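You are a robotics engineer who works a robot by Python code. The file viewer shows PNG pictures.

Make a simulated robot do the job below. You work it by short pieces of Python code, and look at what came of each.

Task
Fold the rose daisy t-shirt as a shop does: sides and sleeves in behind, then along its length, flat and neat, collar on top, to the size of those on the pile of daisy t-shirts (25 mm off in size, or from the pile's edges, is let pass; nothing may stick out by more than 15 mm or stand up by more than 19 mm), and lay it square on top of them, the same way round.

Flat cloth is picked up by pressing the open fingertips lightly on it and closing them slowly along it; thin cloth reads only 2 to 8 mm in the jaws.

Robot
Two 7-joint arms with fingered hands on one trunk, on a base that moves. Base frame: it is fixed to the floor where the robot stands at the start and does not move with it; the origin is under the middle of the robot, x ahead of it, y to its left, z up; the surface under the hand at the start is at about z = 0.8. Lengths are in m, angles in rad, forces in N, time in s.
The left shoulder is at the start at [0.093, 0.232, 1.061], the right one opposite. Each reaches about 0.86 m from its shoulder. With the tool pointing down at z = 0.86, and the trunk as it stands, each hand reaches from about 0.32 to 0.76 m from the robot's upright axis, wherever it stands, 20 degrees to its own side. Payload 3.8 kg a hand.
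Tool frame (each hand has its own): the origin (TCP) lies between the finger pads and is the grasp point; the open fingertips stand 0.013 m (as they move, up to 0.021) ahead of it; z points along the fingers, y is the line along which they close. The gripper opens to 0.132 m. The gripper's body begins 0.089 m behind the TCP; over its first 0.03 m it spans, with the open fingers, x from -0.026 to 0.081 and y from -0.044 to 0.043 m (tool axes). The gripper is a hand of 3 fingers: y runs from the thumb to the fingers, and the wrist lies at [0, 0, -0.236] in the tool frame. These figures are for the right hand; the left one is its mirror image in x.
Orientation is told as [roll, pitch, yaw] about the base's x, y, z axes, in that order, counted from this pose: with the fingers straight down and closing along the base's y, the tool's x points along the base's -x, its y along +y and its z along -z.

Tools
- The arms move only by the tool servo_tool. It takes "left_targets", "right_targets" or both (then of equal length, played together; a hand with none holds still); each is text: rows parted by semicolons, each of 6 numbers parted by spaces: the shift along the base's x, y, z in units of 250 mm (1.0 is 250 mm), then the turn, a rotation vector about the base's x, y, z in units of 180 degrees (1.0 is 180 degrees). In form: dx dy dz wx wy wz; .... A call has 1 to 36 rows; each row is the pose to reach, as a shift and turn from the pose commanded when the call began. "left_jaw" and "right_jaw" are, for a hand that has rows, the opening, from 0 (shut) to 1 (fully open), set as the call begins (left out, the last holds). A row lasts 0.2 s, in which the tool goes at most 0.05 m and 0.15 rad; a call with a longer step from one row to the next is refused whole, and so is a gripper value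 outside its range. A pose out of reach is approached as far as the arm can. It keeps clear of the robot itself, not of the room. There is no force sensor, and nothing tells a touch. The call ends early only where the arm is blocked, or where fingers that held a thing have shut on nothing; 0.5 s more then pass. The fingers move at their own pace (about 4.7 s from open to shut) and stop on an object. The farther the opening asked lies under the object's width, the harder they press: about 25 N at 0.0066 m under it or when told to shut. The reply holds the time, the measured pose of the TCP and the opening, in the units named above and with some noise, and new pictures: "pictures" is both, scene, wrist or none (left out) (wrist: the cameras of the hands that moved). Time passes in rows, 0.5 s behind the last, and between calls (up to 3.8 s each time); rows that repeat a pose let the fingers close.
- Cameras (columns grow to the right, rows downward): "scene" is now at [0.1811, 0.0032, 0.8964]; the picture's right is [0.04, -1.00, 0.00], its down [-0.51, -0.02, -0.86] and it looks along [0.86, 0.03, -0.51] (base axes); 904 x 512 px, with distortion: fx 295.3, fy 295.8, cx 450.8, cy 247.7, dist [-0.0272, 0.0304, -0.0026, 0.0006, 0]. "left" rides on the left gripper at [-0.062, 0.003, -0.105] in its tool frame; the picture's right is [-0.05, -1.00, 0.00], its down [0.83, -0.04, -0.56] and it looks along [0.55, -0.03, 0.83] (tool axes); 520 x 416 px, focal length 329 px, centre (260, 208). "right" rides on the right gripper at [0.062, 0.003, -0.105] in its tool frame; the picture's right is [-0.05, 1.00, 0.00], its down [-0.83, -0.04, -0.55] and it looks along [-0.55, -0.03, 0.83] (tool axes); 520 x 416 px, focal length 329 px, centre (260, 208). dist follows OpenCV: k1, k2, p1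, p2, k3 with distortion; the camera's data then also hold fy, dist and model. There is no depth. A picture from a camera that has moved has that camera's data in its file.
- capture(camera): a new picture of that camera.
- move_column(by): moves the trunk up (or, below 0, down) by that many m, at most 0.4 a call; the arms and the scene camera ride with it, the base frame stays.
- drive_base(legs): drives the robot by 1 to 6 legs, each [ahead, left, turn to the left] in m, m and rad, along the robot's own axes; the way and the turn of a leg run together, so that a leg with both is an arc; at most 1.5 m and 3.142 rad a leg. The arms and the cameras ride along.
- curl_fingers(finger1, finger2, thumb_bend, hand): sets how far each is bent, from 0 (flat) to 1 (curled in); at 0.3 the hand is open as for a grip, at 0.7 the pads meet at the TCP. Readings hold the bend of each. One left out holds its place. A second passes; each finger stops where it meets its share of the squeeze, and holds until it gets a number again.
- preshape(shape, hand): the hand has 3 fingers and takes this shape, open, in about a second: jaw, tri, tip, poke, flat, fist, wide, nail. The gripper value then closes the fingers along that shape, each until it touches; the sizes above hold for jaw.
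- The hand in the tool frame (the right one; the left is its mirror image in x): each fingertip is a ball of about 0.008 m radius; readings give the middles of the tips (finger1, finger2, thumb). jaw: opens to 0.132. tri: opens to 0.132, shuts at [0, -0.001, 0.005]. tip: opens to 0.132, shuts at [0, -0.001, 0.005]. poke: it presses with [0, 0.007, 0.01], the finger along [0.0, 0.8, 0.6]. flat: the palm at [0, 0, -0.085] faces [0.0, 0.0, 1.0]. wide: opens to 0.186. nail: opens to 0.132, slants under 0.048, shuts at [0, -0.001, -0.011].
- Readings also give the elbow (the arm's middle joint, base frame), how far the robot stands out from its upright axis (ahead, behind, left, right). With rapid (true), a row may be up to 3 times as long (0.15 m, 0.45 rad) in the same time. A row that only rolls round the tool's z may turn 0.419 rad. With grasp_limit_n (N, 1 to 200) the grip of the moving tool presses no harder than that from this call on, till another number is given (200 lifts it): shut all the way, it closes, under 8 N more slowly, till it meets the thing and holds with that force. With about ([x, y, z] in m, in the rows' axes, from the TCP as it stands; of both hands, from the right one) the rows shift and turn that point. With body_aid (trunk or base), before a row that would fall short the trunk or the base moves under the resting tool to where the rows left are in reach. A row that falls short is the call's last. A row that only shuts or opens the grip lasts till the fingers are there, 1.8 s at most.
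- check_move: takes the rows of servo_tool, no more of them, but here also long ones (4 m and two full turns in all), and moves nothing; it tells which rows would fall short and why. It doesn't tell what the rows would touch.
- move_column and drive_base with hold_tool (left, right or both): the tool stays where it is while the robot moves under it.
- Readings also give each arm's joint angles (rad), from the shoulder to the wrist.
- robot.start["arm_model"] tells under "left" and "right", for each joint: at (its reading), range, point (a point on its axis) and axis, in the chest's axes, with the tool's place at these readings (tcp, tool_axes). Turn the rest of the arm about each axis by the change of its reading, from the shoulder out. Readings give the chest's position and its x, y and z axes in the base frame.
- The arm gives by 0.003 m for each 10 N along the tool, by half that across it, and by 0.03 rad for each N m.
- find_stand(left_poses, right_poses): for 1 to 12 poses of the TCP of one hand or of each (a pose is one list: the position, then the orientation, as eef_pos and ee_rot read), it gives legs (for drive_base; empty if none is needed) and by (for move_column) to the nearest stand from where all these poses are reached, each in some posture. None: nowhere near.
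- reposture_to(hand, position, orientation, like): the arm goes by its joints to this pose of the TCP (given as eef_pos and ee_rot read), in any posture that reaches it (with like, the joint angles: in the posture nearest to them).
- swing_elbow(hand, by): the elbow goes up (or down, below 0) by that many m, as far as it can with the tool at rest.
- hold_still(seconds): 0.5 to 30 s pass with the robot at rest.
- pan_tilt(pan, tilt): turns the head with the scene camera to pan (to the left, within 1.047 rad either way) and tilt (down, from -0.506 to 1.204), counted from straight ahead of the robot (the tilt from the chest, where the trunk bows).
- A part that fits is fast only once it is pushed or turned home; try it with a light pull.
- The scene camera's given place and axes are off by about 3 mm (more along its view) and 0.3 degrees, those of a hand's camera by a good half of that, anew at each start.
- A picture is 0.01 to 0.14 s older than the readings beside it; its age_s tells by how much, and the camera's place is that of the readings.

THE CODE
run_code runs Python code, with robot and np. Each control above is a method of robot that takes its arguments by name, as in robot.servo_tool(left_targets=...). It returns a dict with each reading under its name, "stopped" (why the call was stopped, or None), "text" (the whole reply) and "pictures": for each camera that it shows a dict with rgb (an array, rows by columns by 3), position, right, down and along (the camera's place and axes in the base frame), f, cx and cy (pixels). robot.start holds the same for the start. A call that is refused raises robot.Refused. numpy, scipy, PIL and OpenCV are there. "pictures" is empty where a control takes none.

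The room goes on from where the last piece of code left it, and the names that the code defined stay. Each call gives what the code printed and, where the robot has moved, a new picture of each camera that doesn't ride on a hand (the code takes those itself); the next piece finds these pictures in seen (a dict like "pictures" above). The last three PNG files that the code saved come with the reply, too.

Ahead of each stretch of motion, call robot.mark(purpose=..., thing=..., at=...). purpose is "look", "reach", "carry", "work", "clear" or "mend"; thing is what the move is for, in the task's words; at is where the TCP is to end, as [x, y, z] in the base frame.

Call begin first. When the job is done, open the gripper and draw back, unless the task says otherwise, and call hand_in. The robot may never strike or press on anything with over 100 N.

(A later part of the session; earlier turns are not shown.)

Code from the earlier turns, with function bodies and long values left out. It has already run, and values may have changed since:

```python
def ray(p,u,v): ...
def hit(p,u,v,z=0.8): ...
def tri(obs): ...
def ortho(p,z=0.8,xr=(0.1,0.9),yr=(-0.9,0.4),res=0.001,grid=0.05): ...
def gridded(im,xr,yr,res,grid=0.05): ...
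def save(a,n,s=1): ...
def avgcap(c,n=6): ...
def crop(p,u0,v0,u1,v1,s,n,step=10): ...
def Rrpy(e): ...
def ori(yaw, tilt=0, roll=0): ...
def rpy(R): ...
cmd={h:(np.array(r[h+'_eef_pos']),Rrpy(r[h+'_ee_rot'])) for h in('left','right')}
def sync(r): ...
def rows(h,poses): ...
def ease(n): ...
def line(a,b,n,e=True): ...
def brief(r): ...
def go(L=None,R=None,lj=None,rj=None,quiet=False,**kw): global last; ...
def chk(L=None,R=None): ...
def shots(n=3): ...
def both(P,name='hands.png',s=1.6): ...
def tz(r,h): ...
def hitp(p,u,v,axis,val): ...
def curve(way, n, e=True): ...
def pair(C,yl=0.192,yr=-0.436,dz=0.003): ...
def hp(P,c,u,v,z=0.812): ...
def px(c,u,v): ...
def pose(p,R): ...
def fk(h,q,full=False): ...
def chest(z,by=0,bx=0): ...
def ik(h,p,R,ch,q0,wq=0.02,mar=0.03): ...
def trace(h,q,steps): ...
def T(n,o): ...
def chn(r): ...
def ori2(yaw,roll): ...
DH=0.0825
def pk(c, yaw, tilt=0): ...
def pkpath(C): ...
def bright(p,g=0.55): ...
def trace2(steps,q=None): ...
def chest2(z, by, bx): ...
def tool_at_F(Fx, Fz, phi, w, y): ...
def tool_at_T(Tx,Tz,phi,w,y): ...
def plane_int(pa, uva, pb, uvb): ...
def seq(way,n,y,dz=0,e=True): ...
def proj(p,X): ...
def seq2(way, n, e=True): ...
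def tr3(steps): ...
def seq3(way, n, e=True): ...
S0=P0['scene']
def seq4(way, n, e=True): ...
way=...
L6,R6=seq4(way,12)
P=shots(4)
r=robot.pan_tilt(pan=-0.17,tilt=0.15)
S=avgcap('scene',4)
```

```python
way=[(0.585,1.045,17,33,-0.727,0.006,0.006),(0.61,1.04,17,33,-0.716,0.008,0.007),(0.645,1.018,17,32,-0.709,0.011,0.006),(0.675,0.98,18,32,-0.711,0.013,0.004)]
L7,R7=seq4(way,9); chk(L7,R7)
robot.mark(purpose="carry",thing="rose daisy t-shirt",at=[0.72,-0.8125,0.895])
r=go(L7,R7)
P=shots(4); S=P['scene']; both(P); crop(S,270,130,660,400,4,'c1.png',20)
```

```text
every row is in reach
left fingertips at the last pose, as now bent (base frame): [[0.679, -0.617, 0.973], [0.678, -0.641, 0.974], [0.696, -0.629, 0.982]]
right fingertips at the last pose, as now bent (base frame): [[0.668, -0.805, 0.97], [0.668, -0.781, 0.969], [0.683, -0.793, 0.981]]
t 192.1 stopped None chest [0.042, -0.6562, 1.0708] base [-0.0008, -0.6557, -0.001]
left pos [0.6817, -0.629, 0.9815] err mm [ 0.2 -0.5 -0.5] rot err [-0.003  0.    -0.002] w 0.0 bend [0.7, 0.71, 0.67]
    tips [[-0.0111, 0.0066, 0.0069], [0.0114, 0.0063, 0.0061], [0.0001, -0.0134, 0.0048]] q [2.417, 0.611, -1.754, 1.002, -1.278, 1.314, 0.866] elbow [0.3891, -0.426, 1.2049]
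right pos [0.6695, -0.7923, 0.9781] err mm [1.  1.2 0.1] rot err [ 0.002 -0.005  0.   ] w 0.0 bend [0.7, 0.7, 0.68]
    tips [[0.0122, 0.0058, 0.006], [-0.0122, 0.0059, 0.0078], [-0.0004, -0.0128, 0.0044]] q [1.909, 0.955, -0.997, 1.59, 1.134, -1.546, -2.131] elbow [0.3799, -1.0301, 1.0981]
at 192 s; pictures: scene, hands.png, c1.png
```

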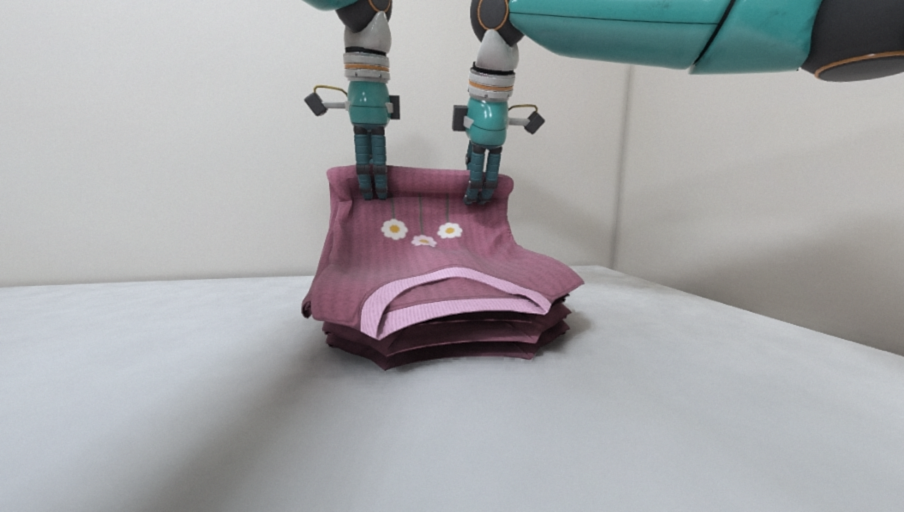

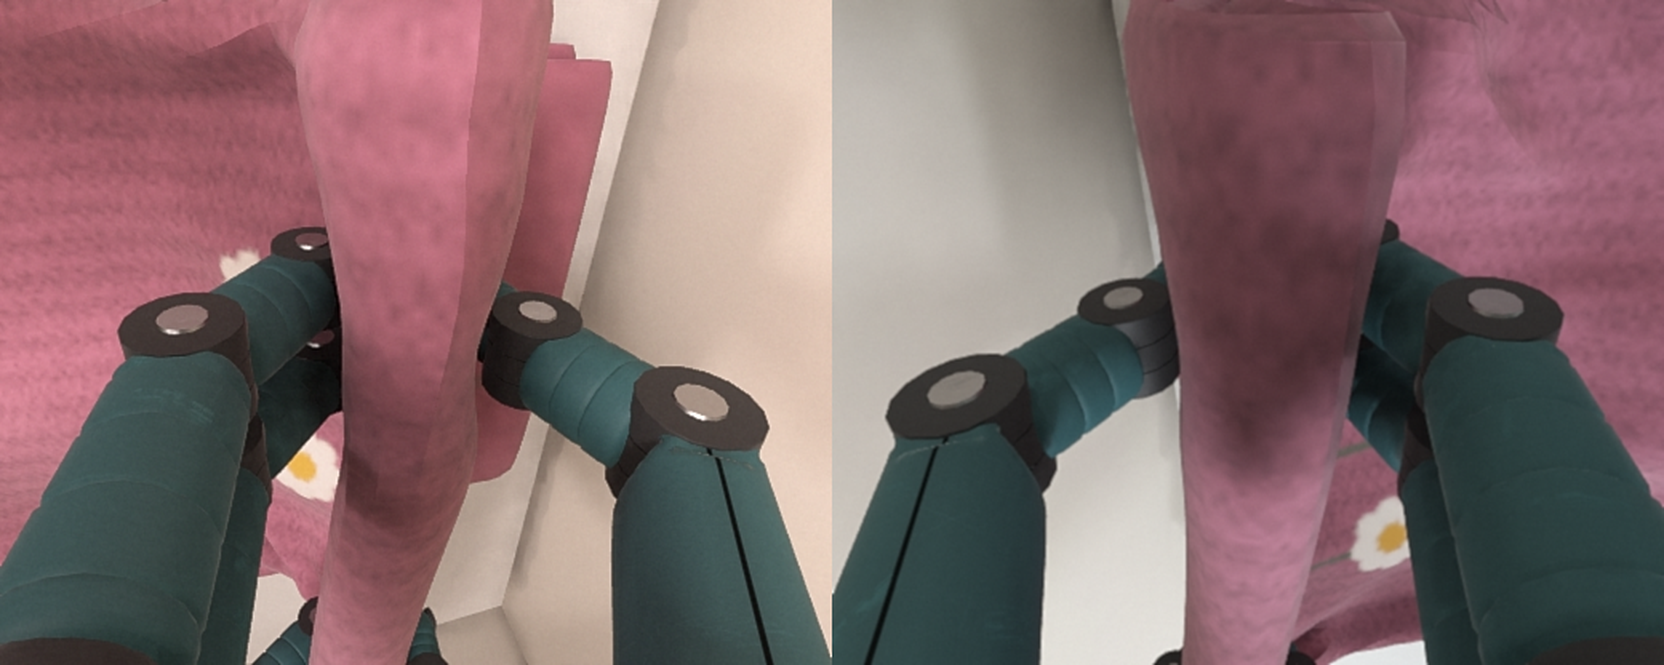

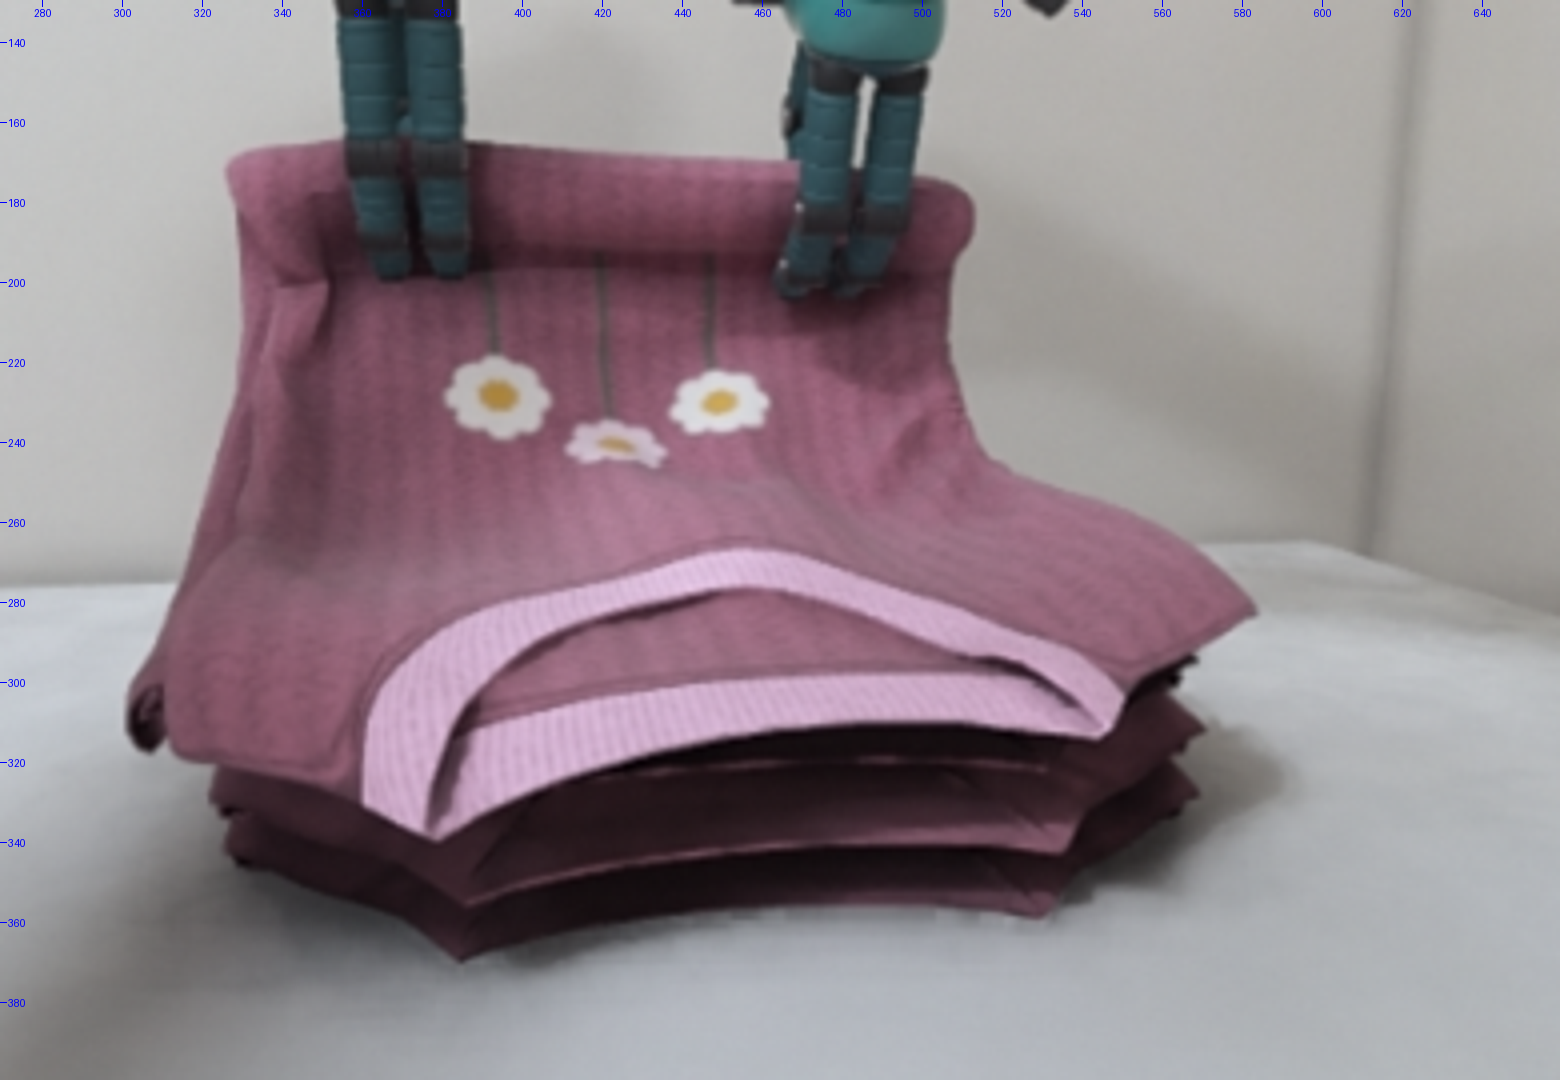

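```python
for nm,u,v,xs in [('collar L',378,339,(0.415,0.43,0.445)),('collar R',545,314,(0.415,0.43,0.445)),('sh L',314,317,(0.455,0.47,0.485)),('sh R',583,282,(0.455,0.47,0.485)),('hem L',301,307,(0.48,0.5,0.52)),
   ('pile cL',385,369,(0.435,0.448,0.46)),('pile cR',531,358,(0.435,0.448,0.46)),('pile c2L',386,355,(0.448,)),('pile c2R',535,342,(0.448,)),('pile c3R',532,322,(0.448,)),('pile shL',326,341,(0.49,)),('pile shR',569,328,(0.49,)),('pile sh2R',571,312,(0.49,)),('pile sh3R',569,294,(0.49,))]:
    print(nm,[hitp(S,u,v,0,x).round(3) for x in xs])
crop(S,290,230,400,350,9,'c1.png',10)
```

```text
collar L [array([ 0.415, -0.653,  0.851]), array([ 0.43 , -0.651,  0.844]), array([ 0.445, -0.65 ,  0.836])]
collar R [array([ 0.415, -0.796,  0.862]), array([ 0.43 , -0.804,  0.856]), array([ 0.445, -0.812,  0.85 ])]
sh L [array([ 0.455, -0.594,  0.857]), array([ 0.47 , -0.59 ,  0.852]), array([ 0.485, -0.585,  0.846])]
sh R [array([ 0.455, -0.859,  0.877]), array([ 0.47 , -0.869,  0.873]), array([ 0.485, -0.88 ,  0.868])]
hem L [array([ 0.48 , -0.575,  0.859]), array([ 0.5  , -0.569,  0.852]), array([ 0.52 , -0.562,  0.845])]
pile cL [array([ 0.435, -0.656,  0.812]), array([ 0.448, -0.655,  0.805]), array([ 0.46 , -0.654,  0.798])]
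pile cR [array([ 0.435, -0.795,  0.81 ]), array([ 0.448, -0.801,  0.802]), array([ 0.46 , -0.807,  0.795])]
pile c2L [array([ 0.448, -0.656,  0.819])]
pile c2R [array([ 0.448, -0.805,  0.819])]
pile c3R [array([ 0.448, -0.8  ,  0.841])]
pile shL [array([ 0.49 , -0.594,  0.817])]
pile shR [array([ 0.49 , -0.869,  0.811])]
pile sh2R [array([ 0.49 , -0.87 ,  0.831])]
pile sh3R [array([ 0.49 , -0.866,  0.853])]
at 192 s; pictures: c1.png
```

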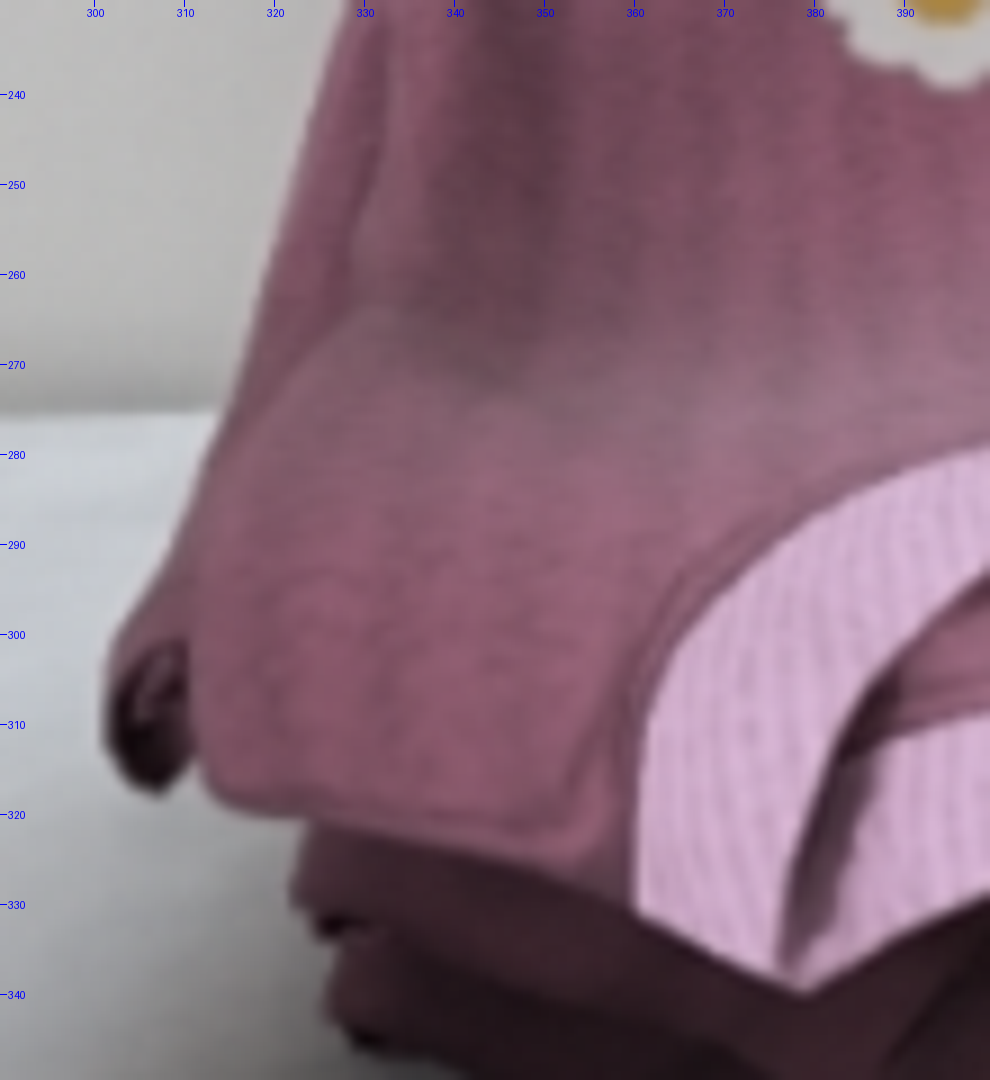

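```python
way=[(0.675,0.98,18,32,-0.711,0.013,0.004),(0.692,0.95,18,31,-0.718,0.013,0.003),(0.703,0.92,18,30,-0.726,0.012,0.001),(0.708,0.903,18,29,-0.729,0.012,0.0)]
L8,R8=seq4(way,8); chk(L8,R8)
r=go(L8,R8)
P=shots(4); S=P['scene']; both(P); crop(S,270,160,620,390,4.5,'c1.png',20)
```

```text
every row is in reach
left fingertips at the last pose, as now bent (base frame): [[0.711, -0.635, 0.894], [0.711, -0.659, 0.895], [0.728, -0.647, 0.903]]
right fingertips at the last pose, as now bent (base frame): [[0.701, -0.823, 0.895], [0.701, -0.799, 0.895], [0.717, -0.811, 0.906]]
t 194.2 stopped None chest [0.042, -0.6563, 1.0708] base [-0.0008, -0.6558, -0.001]
left pos [0.7145, -0.6475, 0.9027] err mm [ 0.5 -1.  -0.3] rot err [-0.    -0.002 -0.002] w 0.0 bend [0.7, 0.71, 0.67]
    tips [[-0.0111, 0.0066, 0.0069], [0.0114, 0.0063, 0.0061], [0.0001, -0.0134, 0.0048]] q [2.272, 0.447, -1.765, 0.764, -1.314, 1.227, 0.785] elbow [0.4029, -0.4671, 1.1472]
right pos [0.703, -0.8109, 0.9041] err mm [1.  0.6 1.1] rot err [ 0.002 -0.002  0.001] w 0.0 bend [0.7, 0.7, 0.68]
    tips [[0.0122, 0.0058, 0.006], [-0.0122, 0.0059, 0.0078], [-0.0004, -0.0128, 0.0044]] q [1.81, 0.906, -1.033, 1.426, 1.1, -1.417, -2.241] elbow [0.383, -1.024, 1.064]
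Traceback (most recent call last):
  File "code92", line 5, in <module>
    P=shots(4); S=P['scene']; both(P); crop(S,270,160,620,390,4.5,'c1.png',20)
                                       ~~~~^^^^^^^^^^^^^^^^^^^^^^^^^^^^^^^^^^^
  File "code4", line 8, in crop
    I=Image.fromarray(a).resize(((u1-u0)*s,(v1-v0)*s),Image.BICUBIC); D=ImageDraw.Draw(I)
TypeError: 'float' object cannot be interpreted as an integer
at 194 s; pictures: scene, hands.png
```

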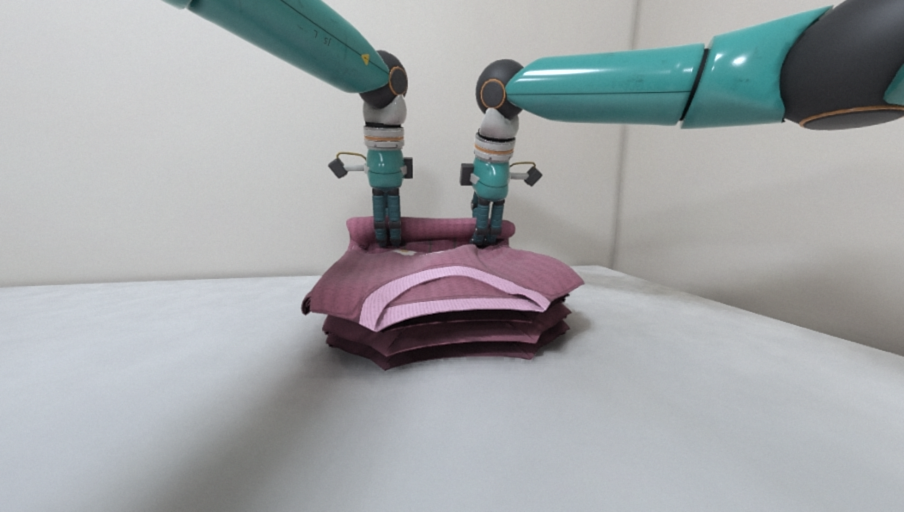

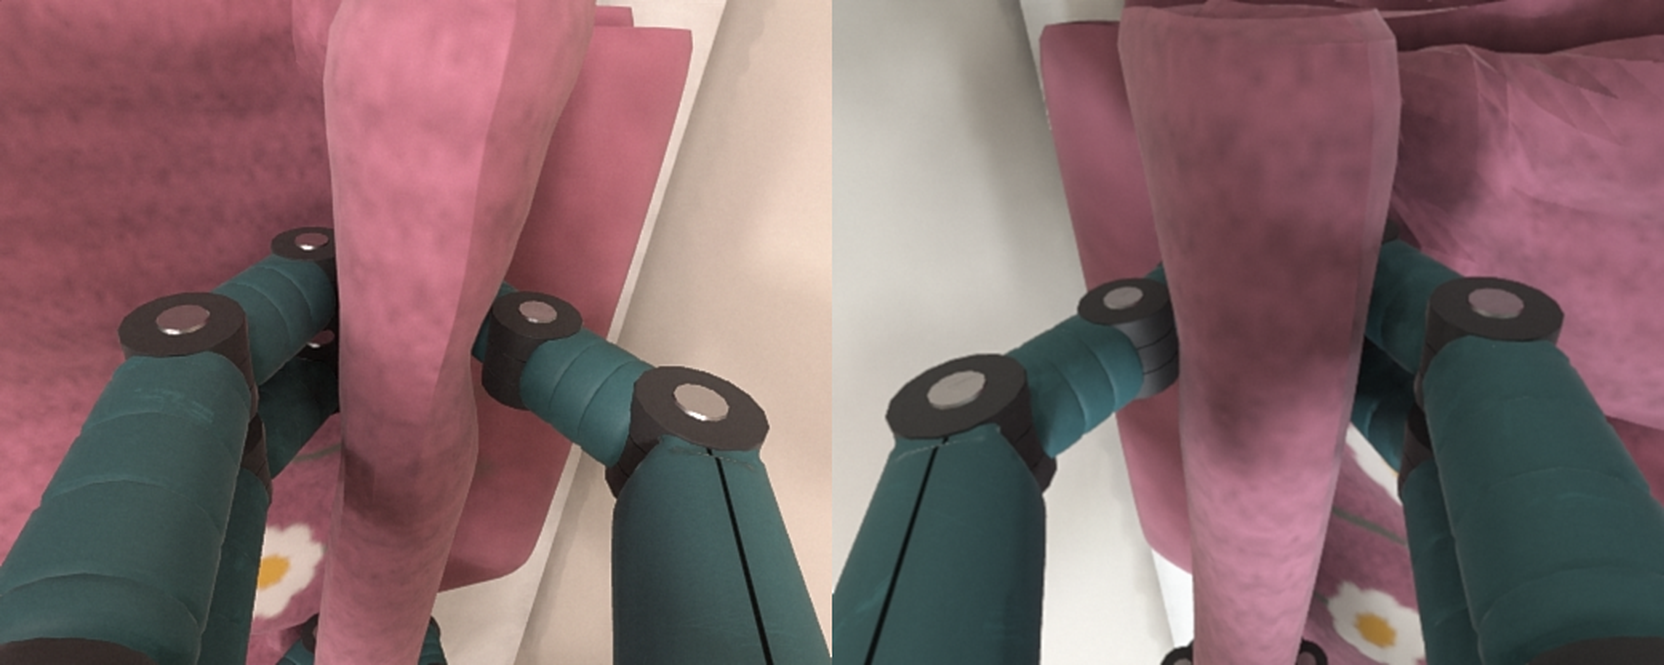

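```python
P=shots(4); S=P['scene']; crop(S,285,195,605,380,5,'c1.png',20)
```

```text
at 194 s; pictures: c1.png
```

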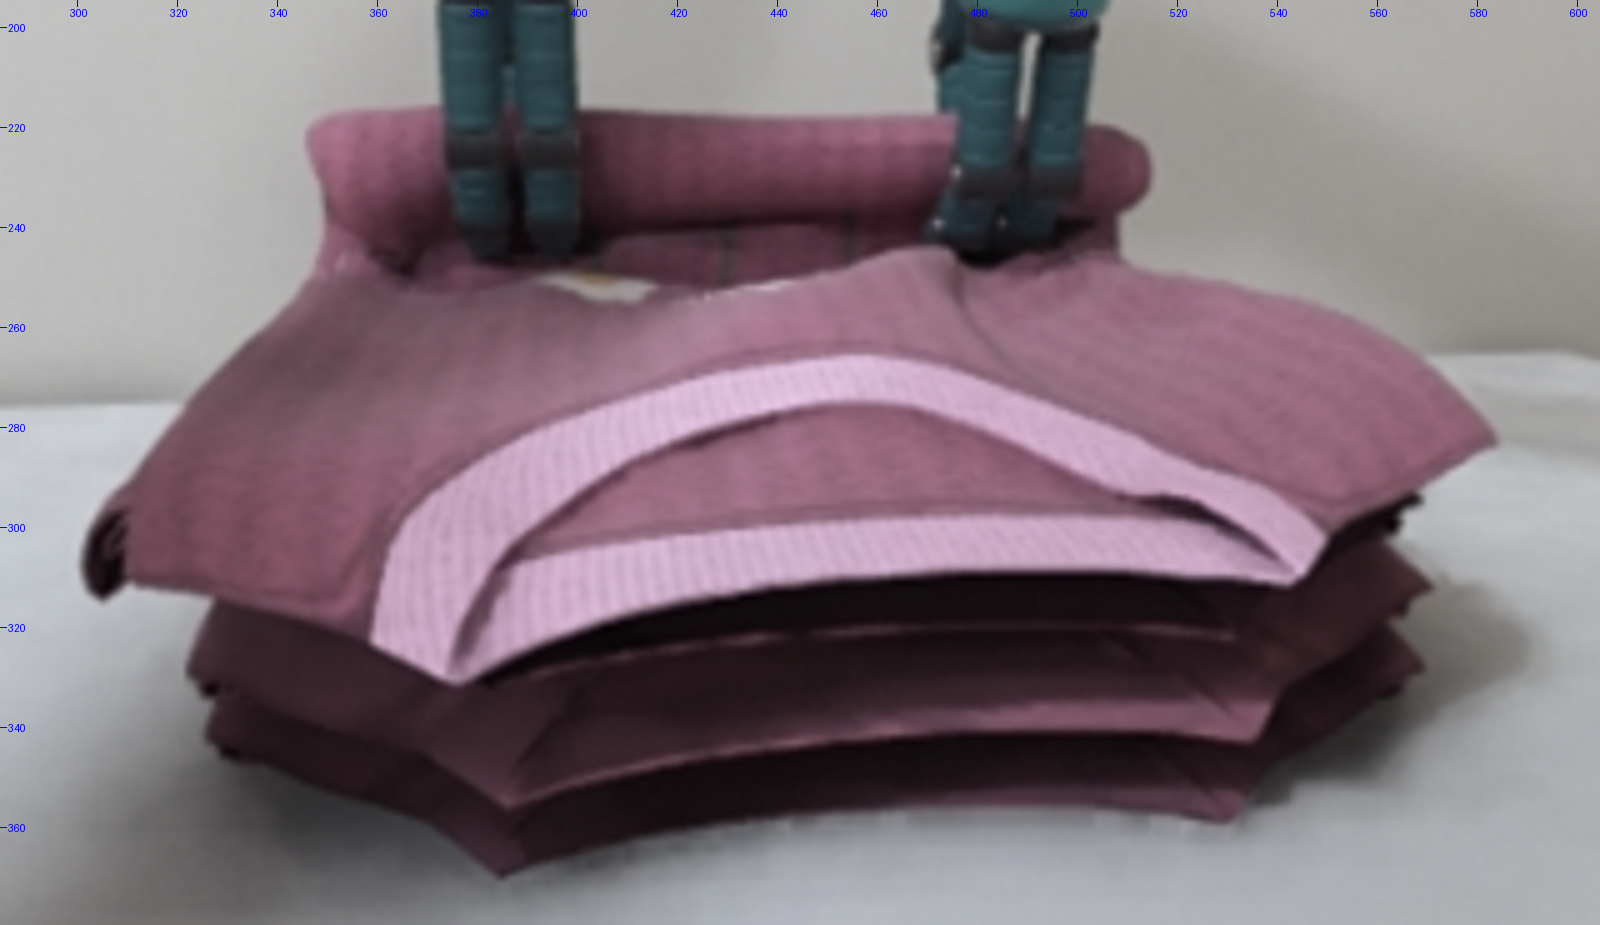

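```python
way=[(0.708,0.903,18,29,-0.729,0.012,0.0),(0.716,0.903,19,26,-0.729,0.008,0.0),(0.725,0.903,20,23,-0.729,0.006,0.0)]
L9,R9=seq4(way,4); chk(L9,R9)
r=go(L9,R9)
P=shots(4); S=P['scene']; both(P); crop(S,285,195,605,380,5,'c1.png',20)
```

```text
every row is in reach
left fingertips at the last pose, as now bent (base frame): [[0.726, -0.635, 0.894], [0.725, -0.659, 0.895], [0.742, -0.647, 0.903]]
right fingertips at the last pose, as now bent (base frame): [[0.72, -0.823, 0.896], [0.72, -0.799, 0.895], [0.737, -0.811, 0.904]]
t 196.1 stopped None chest [0.042, -0.6562, 1.0708] base [-0.0008, -0.6557, -0.001]
left pos [0.7291, -0.6465, 0.9035] err mm [1.1 0.  0.5] rot err [ 0.003  0.005 -0.004] w 0.0 bend [0.7, 0.71, 0.67]
    tips [[-0.0111, 0.0066, 0.0069], [0.0114, 0.0063, 0.0061], [0.0001, -0.0134, 0.0048]] q [2.258, 0.407, -1.763, 0.67, -1.321, 1.218, 0.737] elbow [0.403, -0.479, 1.1391]
right pos [0.7226, -0.8107, 0.9037] err mm [0.6 0.8 0.7] rot err [ 0.004 -0.008  0.005] w 0.0 bend [0.7, 0.7, 0.68]
    tips [[0.0122, 0.0058, 0.006], [-0.0122, 0.0059, 0.0078], [-0.0004, -0.0128, 0.0044]] q [1.868, 0.812, -1.031, 1.178, 1.183, -1.449, -2.396] elbow [0.3959, -0.992, 1.07]
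at 196 s; pictures: scene, hands.png, c1.png
```

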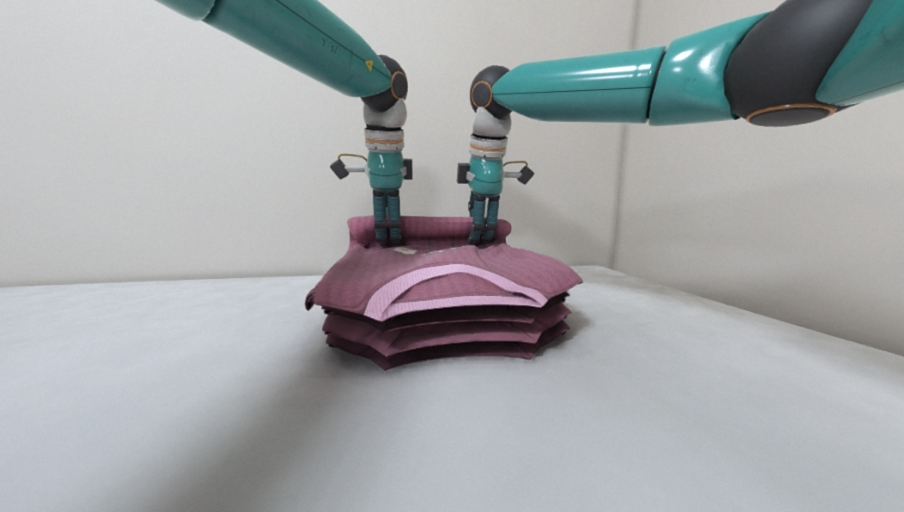

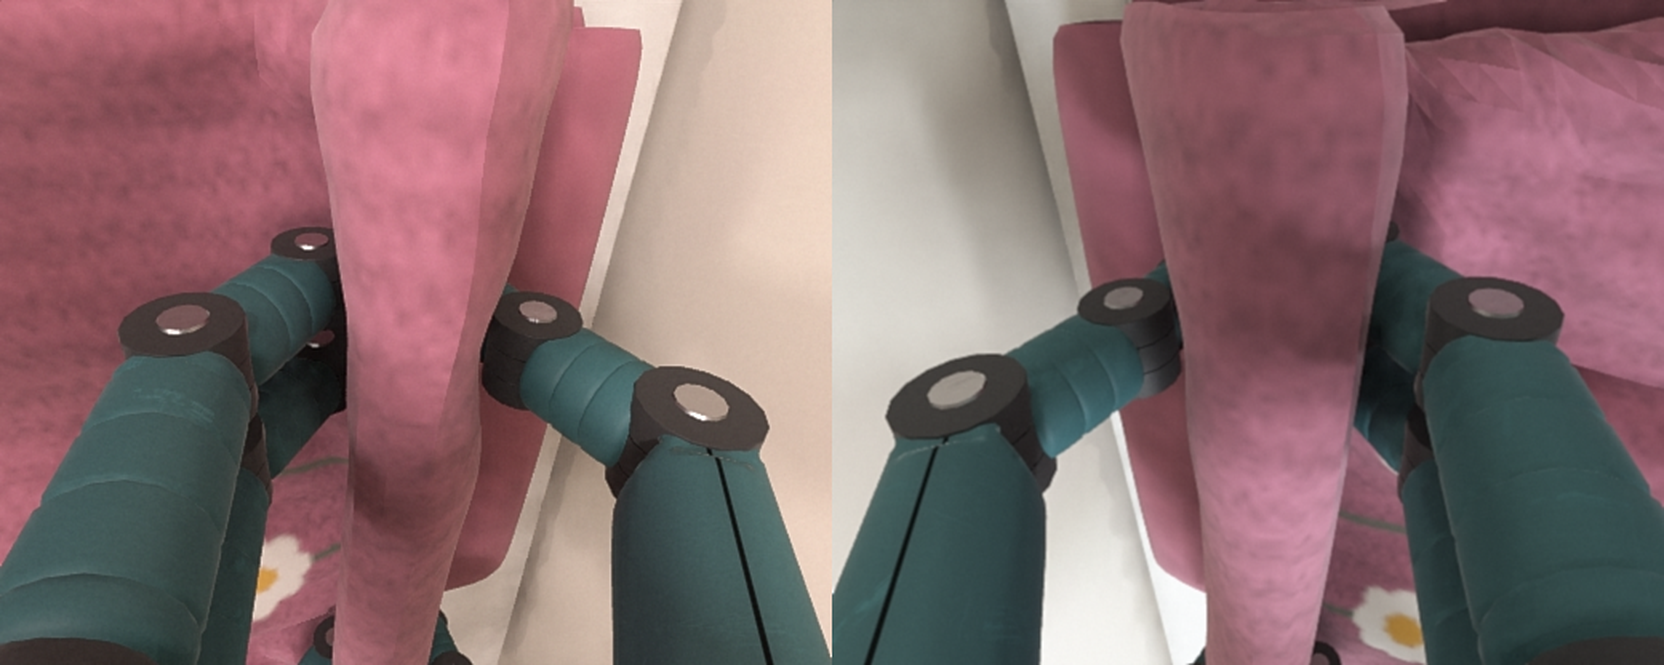

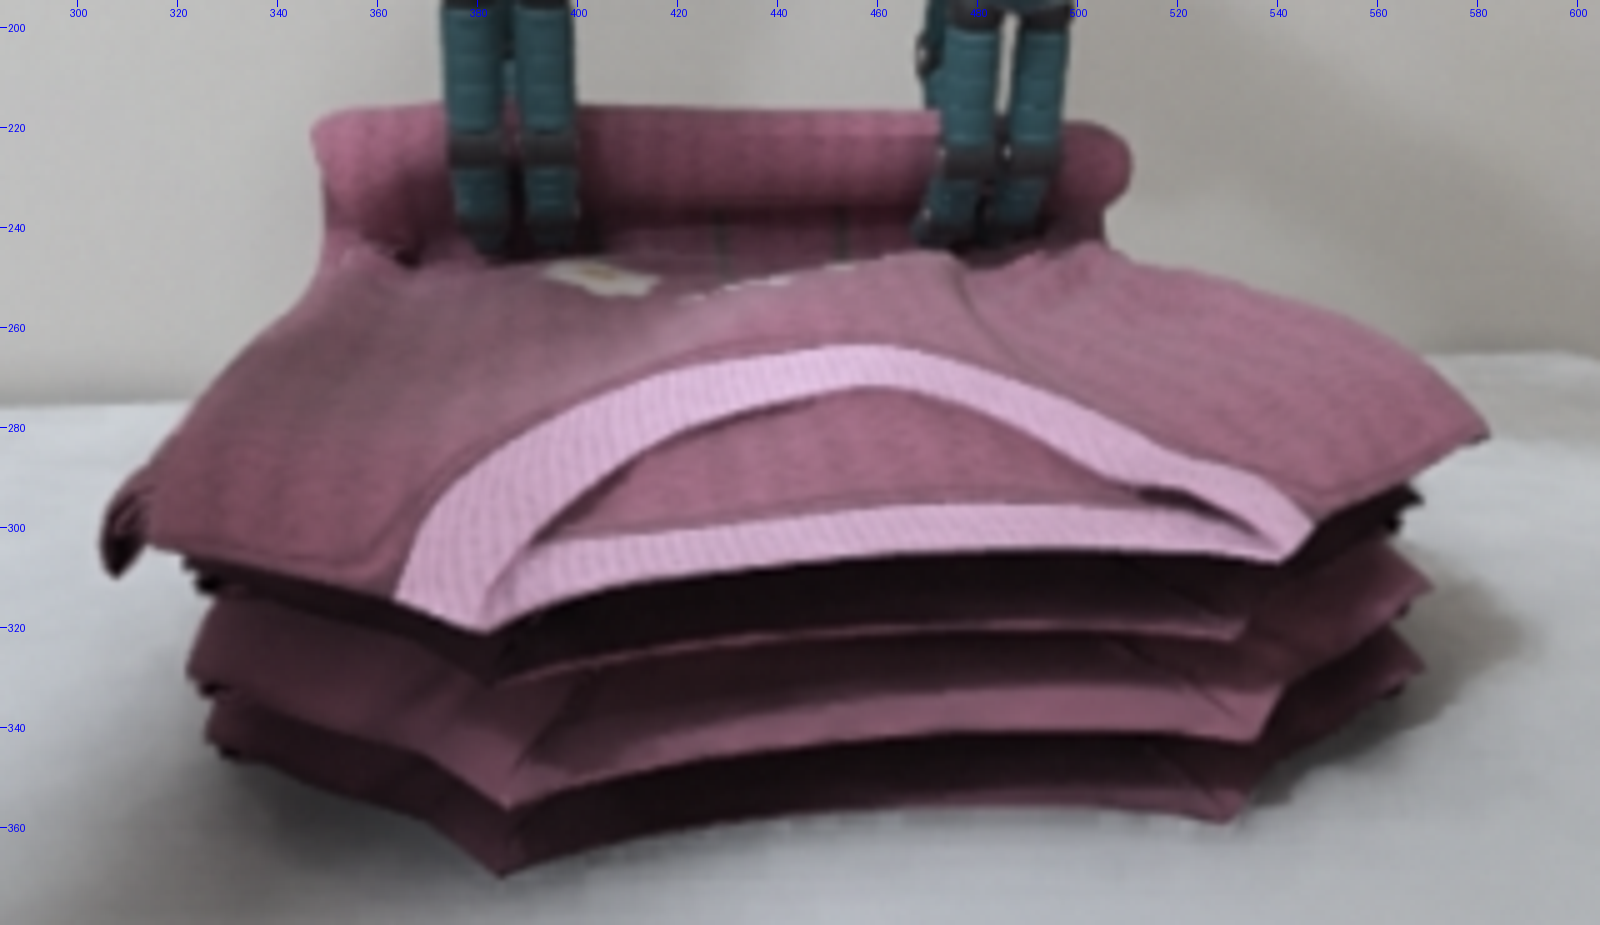

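```python
Sa=S
robot.mark(purpose="look",thing="rose daisy t-shirt",at=[0.722,-0.8115,0.903])
r=robot.pan_tilt(pan=0.2,tilt=-0.15)
Sb=avgcap('scene',4); print(Sa['position'],Sb['position'])
uv=proj(Sb,[[0.5,-0.56,0.86],[0.47,-0.88,0.87],[0.44,-0.65,0.8],[0.73,-0.73,0.96]]); print(uv)
u0=int(uv[0,0])-20; u1=int(uv[1,0])+40; v0=int(uv[3,1])-5; v1=min(512,int(uv[2,1])+25)
crop(Sb,u0,v0,u1,v1,4,'c1.png',20)
```

```text
[ 0.1856 -0.6723  0.9585] [ 0.1824 -0.6389  0.9723]
[[437.12779029 349.27601047]
 [835.80435247 381.53334777]
 [522.58702147 449.62309751]
 [562.26331071 255.05856711]]
at 197 s; pictures: scene, c1.png
```

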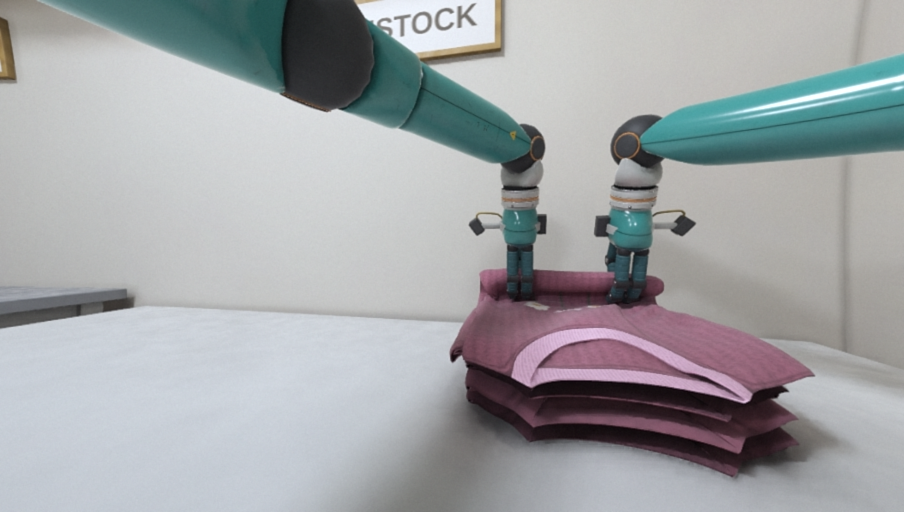

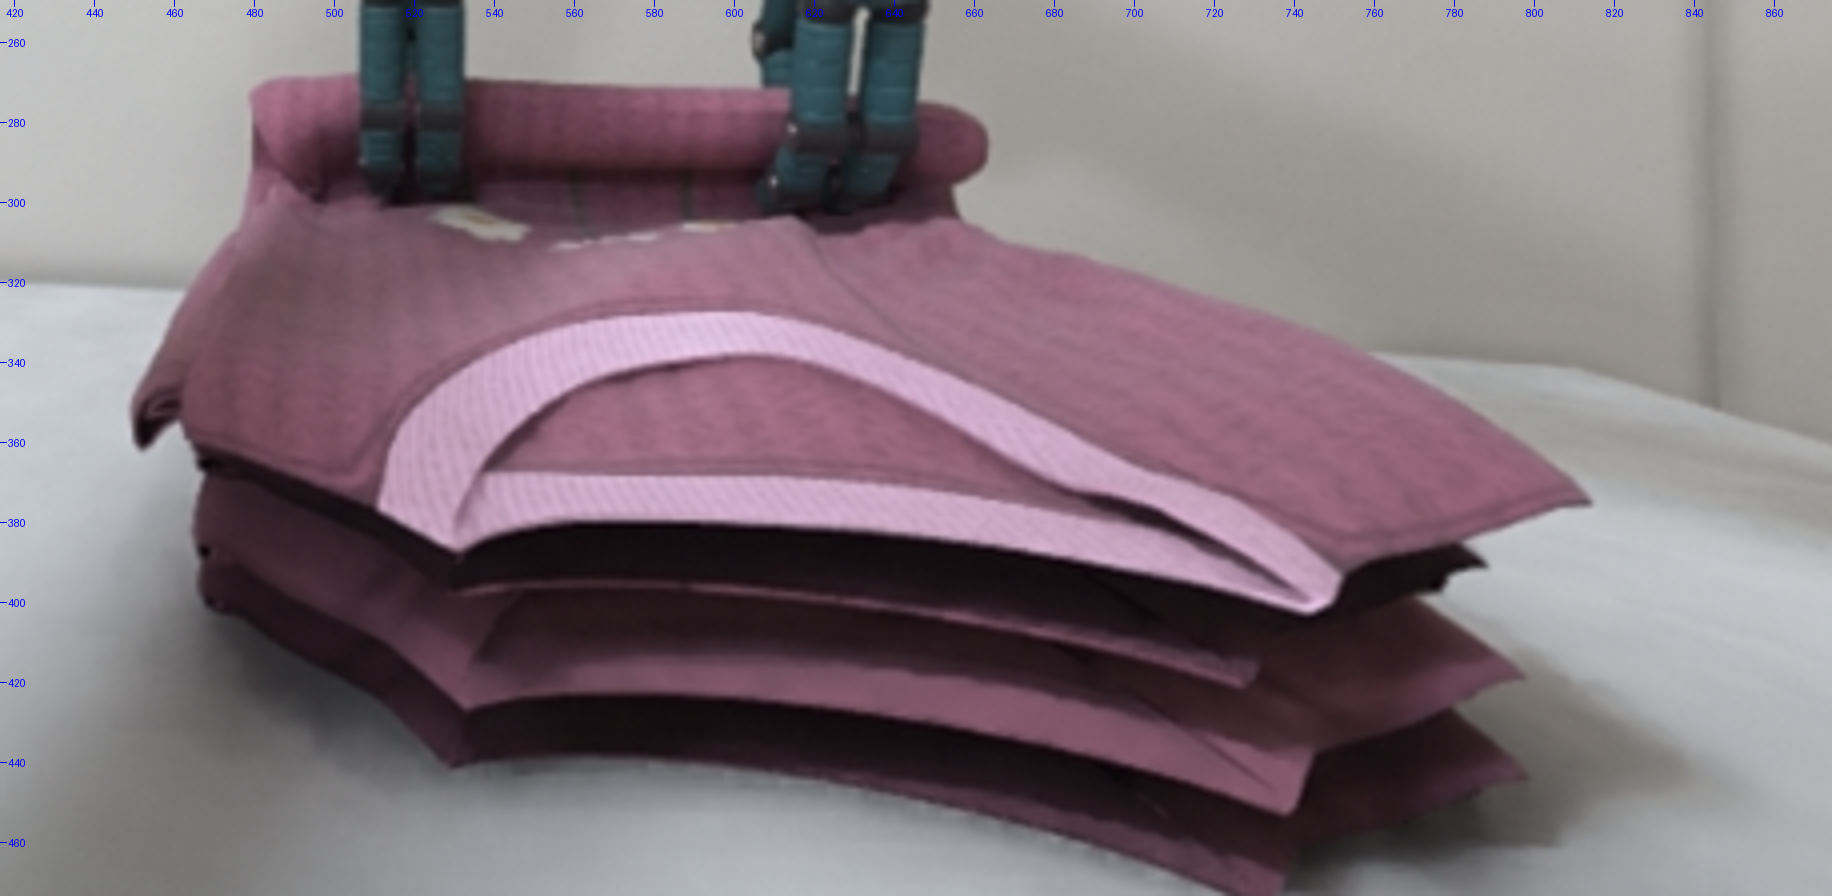

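```python
for nm,a,b in [('collar L',(381.5,321.3),(531,387.5)),('collar R',(540.5,307.3),(744.5,403)),('seam L',(363,314.5),(511,377)),('seam R',(547.3,299.8),(752,393.5)),('sh R',(582.5,282),(814.3,375.5)),('sh L',(313.5,303.5),(462,358)),('hem L low',(307.5,310),(452,361.5)),
  ('pile c3L',(383,332),(531,398.5)),('pile c3R',(531.5,322.8),(727.5,421.5)),('pile c2L',(386,356.3),(534,427)),('pile c2R',(535.5,343),(739,453)),('pile c1L',(384.7,370),(530,441.7)),('pile sh3R',(569,295),(788.5,391)),('pile sh2R',(571,312),(798,419)),('hump',(472,245),(614,303.5)),('daisy L',(403.5,248.5),(535,303.5))]:
    T(nm,[(Sa,*a),(Sb,*b)])
```

```text
collar L [ 0.4202 -0.6556  0.8632] [0.0001, 0.0001]
collar R [ 0.4202 -0.7944  0.8667] [0.0001, 0.0001]
seam L [ 0.4277 -0.6402  0.8671] [0.0002, 0.0002]
seam R [ 0.4353 -0.8088  0.8676] [0.0001, 0.0001]
sh R [ 0.4656 -0.8655  0.8743] [0.0, 0.0]
sh L [ 0.4477 -0.5964  0.8722] [0.0001, 0.0001]
hem L low [ 0.4831 -0.5802  0.8543] [0.0, 0.0]
pile c3L [ 0.427 -0.656  0.851] [0.0, 0.0]
pile c3R [ 0.4326 -0.7925  0.8469] [0.0001, 0.0001]
pile c2L [ 0.4216 -0.658   0.8315] [0.0001, 0.0001]
pile c2R [ 0.4298 -0.7962  0.8277] [0.0, 0.0]
pile c1L [ 0.4326 -0.6557  0.8125] [0.0002, 0.0002]
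pile sh3R [ 0.4617 -0.8479  0.8618] [0.0001, 0.0001]
pile sh2R [ 0.4566 -0.8483  0.8445] [0.0004, 0.0004]
hump [ 0.6422 -0.7862  0.8923] [0.0002, 0.0002]
daisy L [ 0.6516 -0.6774  0.8875] [0.0003, 0.0003]
at 197 s; pictures: none, as the robot has not moved
```

```python
n=17
ws=[min(0.028*0.2*(i+1),0.092) for i in range(n)]
tl=np.interp(np.arange(1,n+1),[0,n-1],[20,34]); trr=np.interp(np.arange(1,n+1),[0,n-1],[23,34])
L10=[tool_at_F(0.7255,0.895+0.002*(i+1)/n,t,w,-0.6465) for i,(w,t) in enumerate(zip(ws,tl))]
R10=[tool_at_F(0.7205+0.003*(i+1)/n,0.8955+0.0015*(i+1)/n,t,w,-0.8115) for i,(w,t) in enumerate(zip(ws,trr))]
print(cmd['left'][0],L10[0][0],L10[-1][0],cmd['right'][0],R10[0][0],R10[-1][0]); chk(L10,R10)
```

```text
[ 0.728  -0.6465  0.903 ] [ 0.73380944 -0.6465      0.90363781] [ 0.76747206 -0.6465      0.9313416 ] [ 0.722  -0.8115  0.903 ] [ 0.72855783 -0.8115      0.90450587] [ 0.76547206 -0.8115      0.9313416 ]
every row is in reach
left fingertips at the last pose, as now bent (base frame): [[0.767, -0.635, 0.922], [0.767, -0.659, 0.922], [0.781, -0.647, 0.935]]
right fingertips at the last pose, as now bent (base frame): [[0.765, -0.823, 0.924], [0.766, -0.799, 0.923], [0.78, -0.811, 0.935]]
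at 197 s; pictures: scene
```

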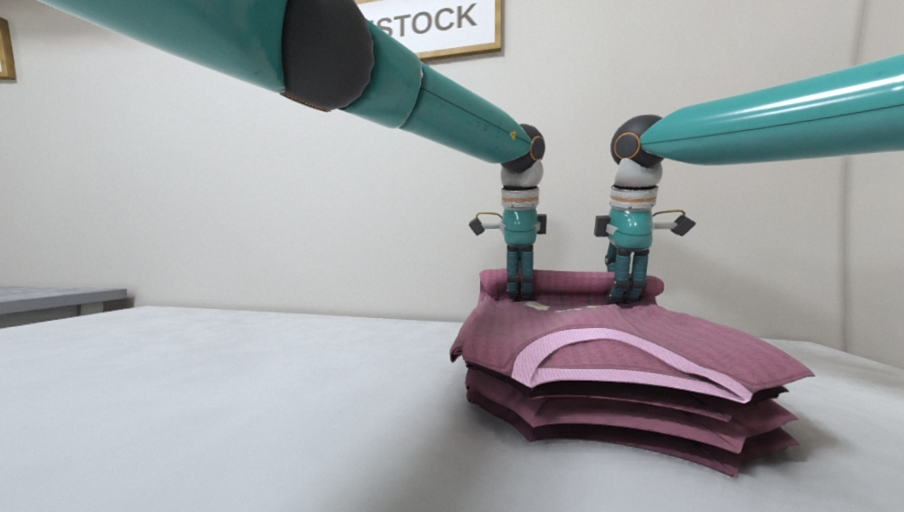

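```python
robot.mark(purpose="clear",thing="rose daisy t-shirt",at=list(R10[-1][0]))
r=go(L10,R10,lj=0.7,rj=0.7)
P=shots(4); S=P['scene']; both(P); crop(S,420,230,860,480,4,'c1.png',20)
```

```text
t 201.1 stopped None chest [0.0421, -0.6563, 1.0708] base [-0.0008, -0.6558, -0.001]
left pos [0.7682, -0.6471, 0.931] err mm [ 0.7 -0.6 -0.3] rot err [ 0.003  0.003 -0.002] w 0.0929 bend [0.42, 0.42, 0.42]
    tips [[-0.0122, 0.0558, 0.0043], [0.0122, 0.0537, 0.0045], [0.0004, -0.0552, 0.004]] q [2.304, 0.457, -1.838, 0.805, -1.484, 1.018, 0.904] elbow [0.4009, -0.465, 1.156]
right pos [0.7667, -0.8103, 0.9321] err mm [1.2 1.2 0.8] rot err [ 0.004 -0.004  0.003] w 0.095 bend [0.42, 0.42, 0.41]
    tips [[0.0125, 0.0537, 0.0054], [-0.0115, 0.0556, 0.0055], [-0.0008, -0.0561, 0.0042]] q [1.887, 0.798, -1.033, 1.138, 1.061, -1.312, -2.393] elbow [0.397, -0.9869, 1.0749]
at 202 s; pictures: scene, hands.png, c1.png
```

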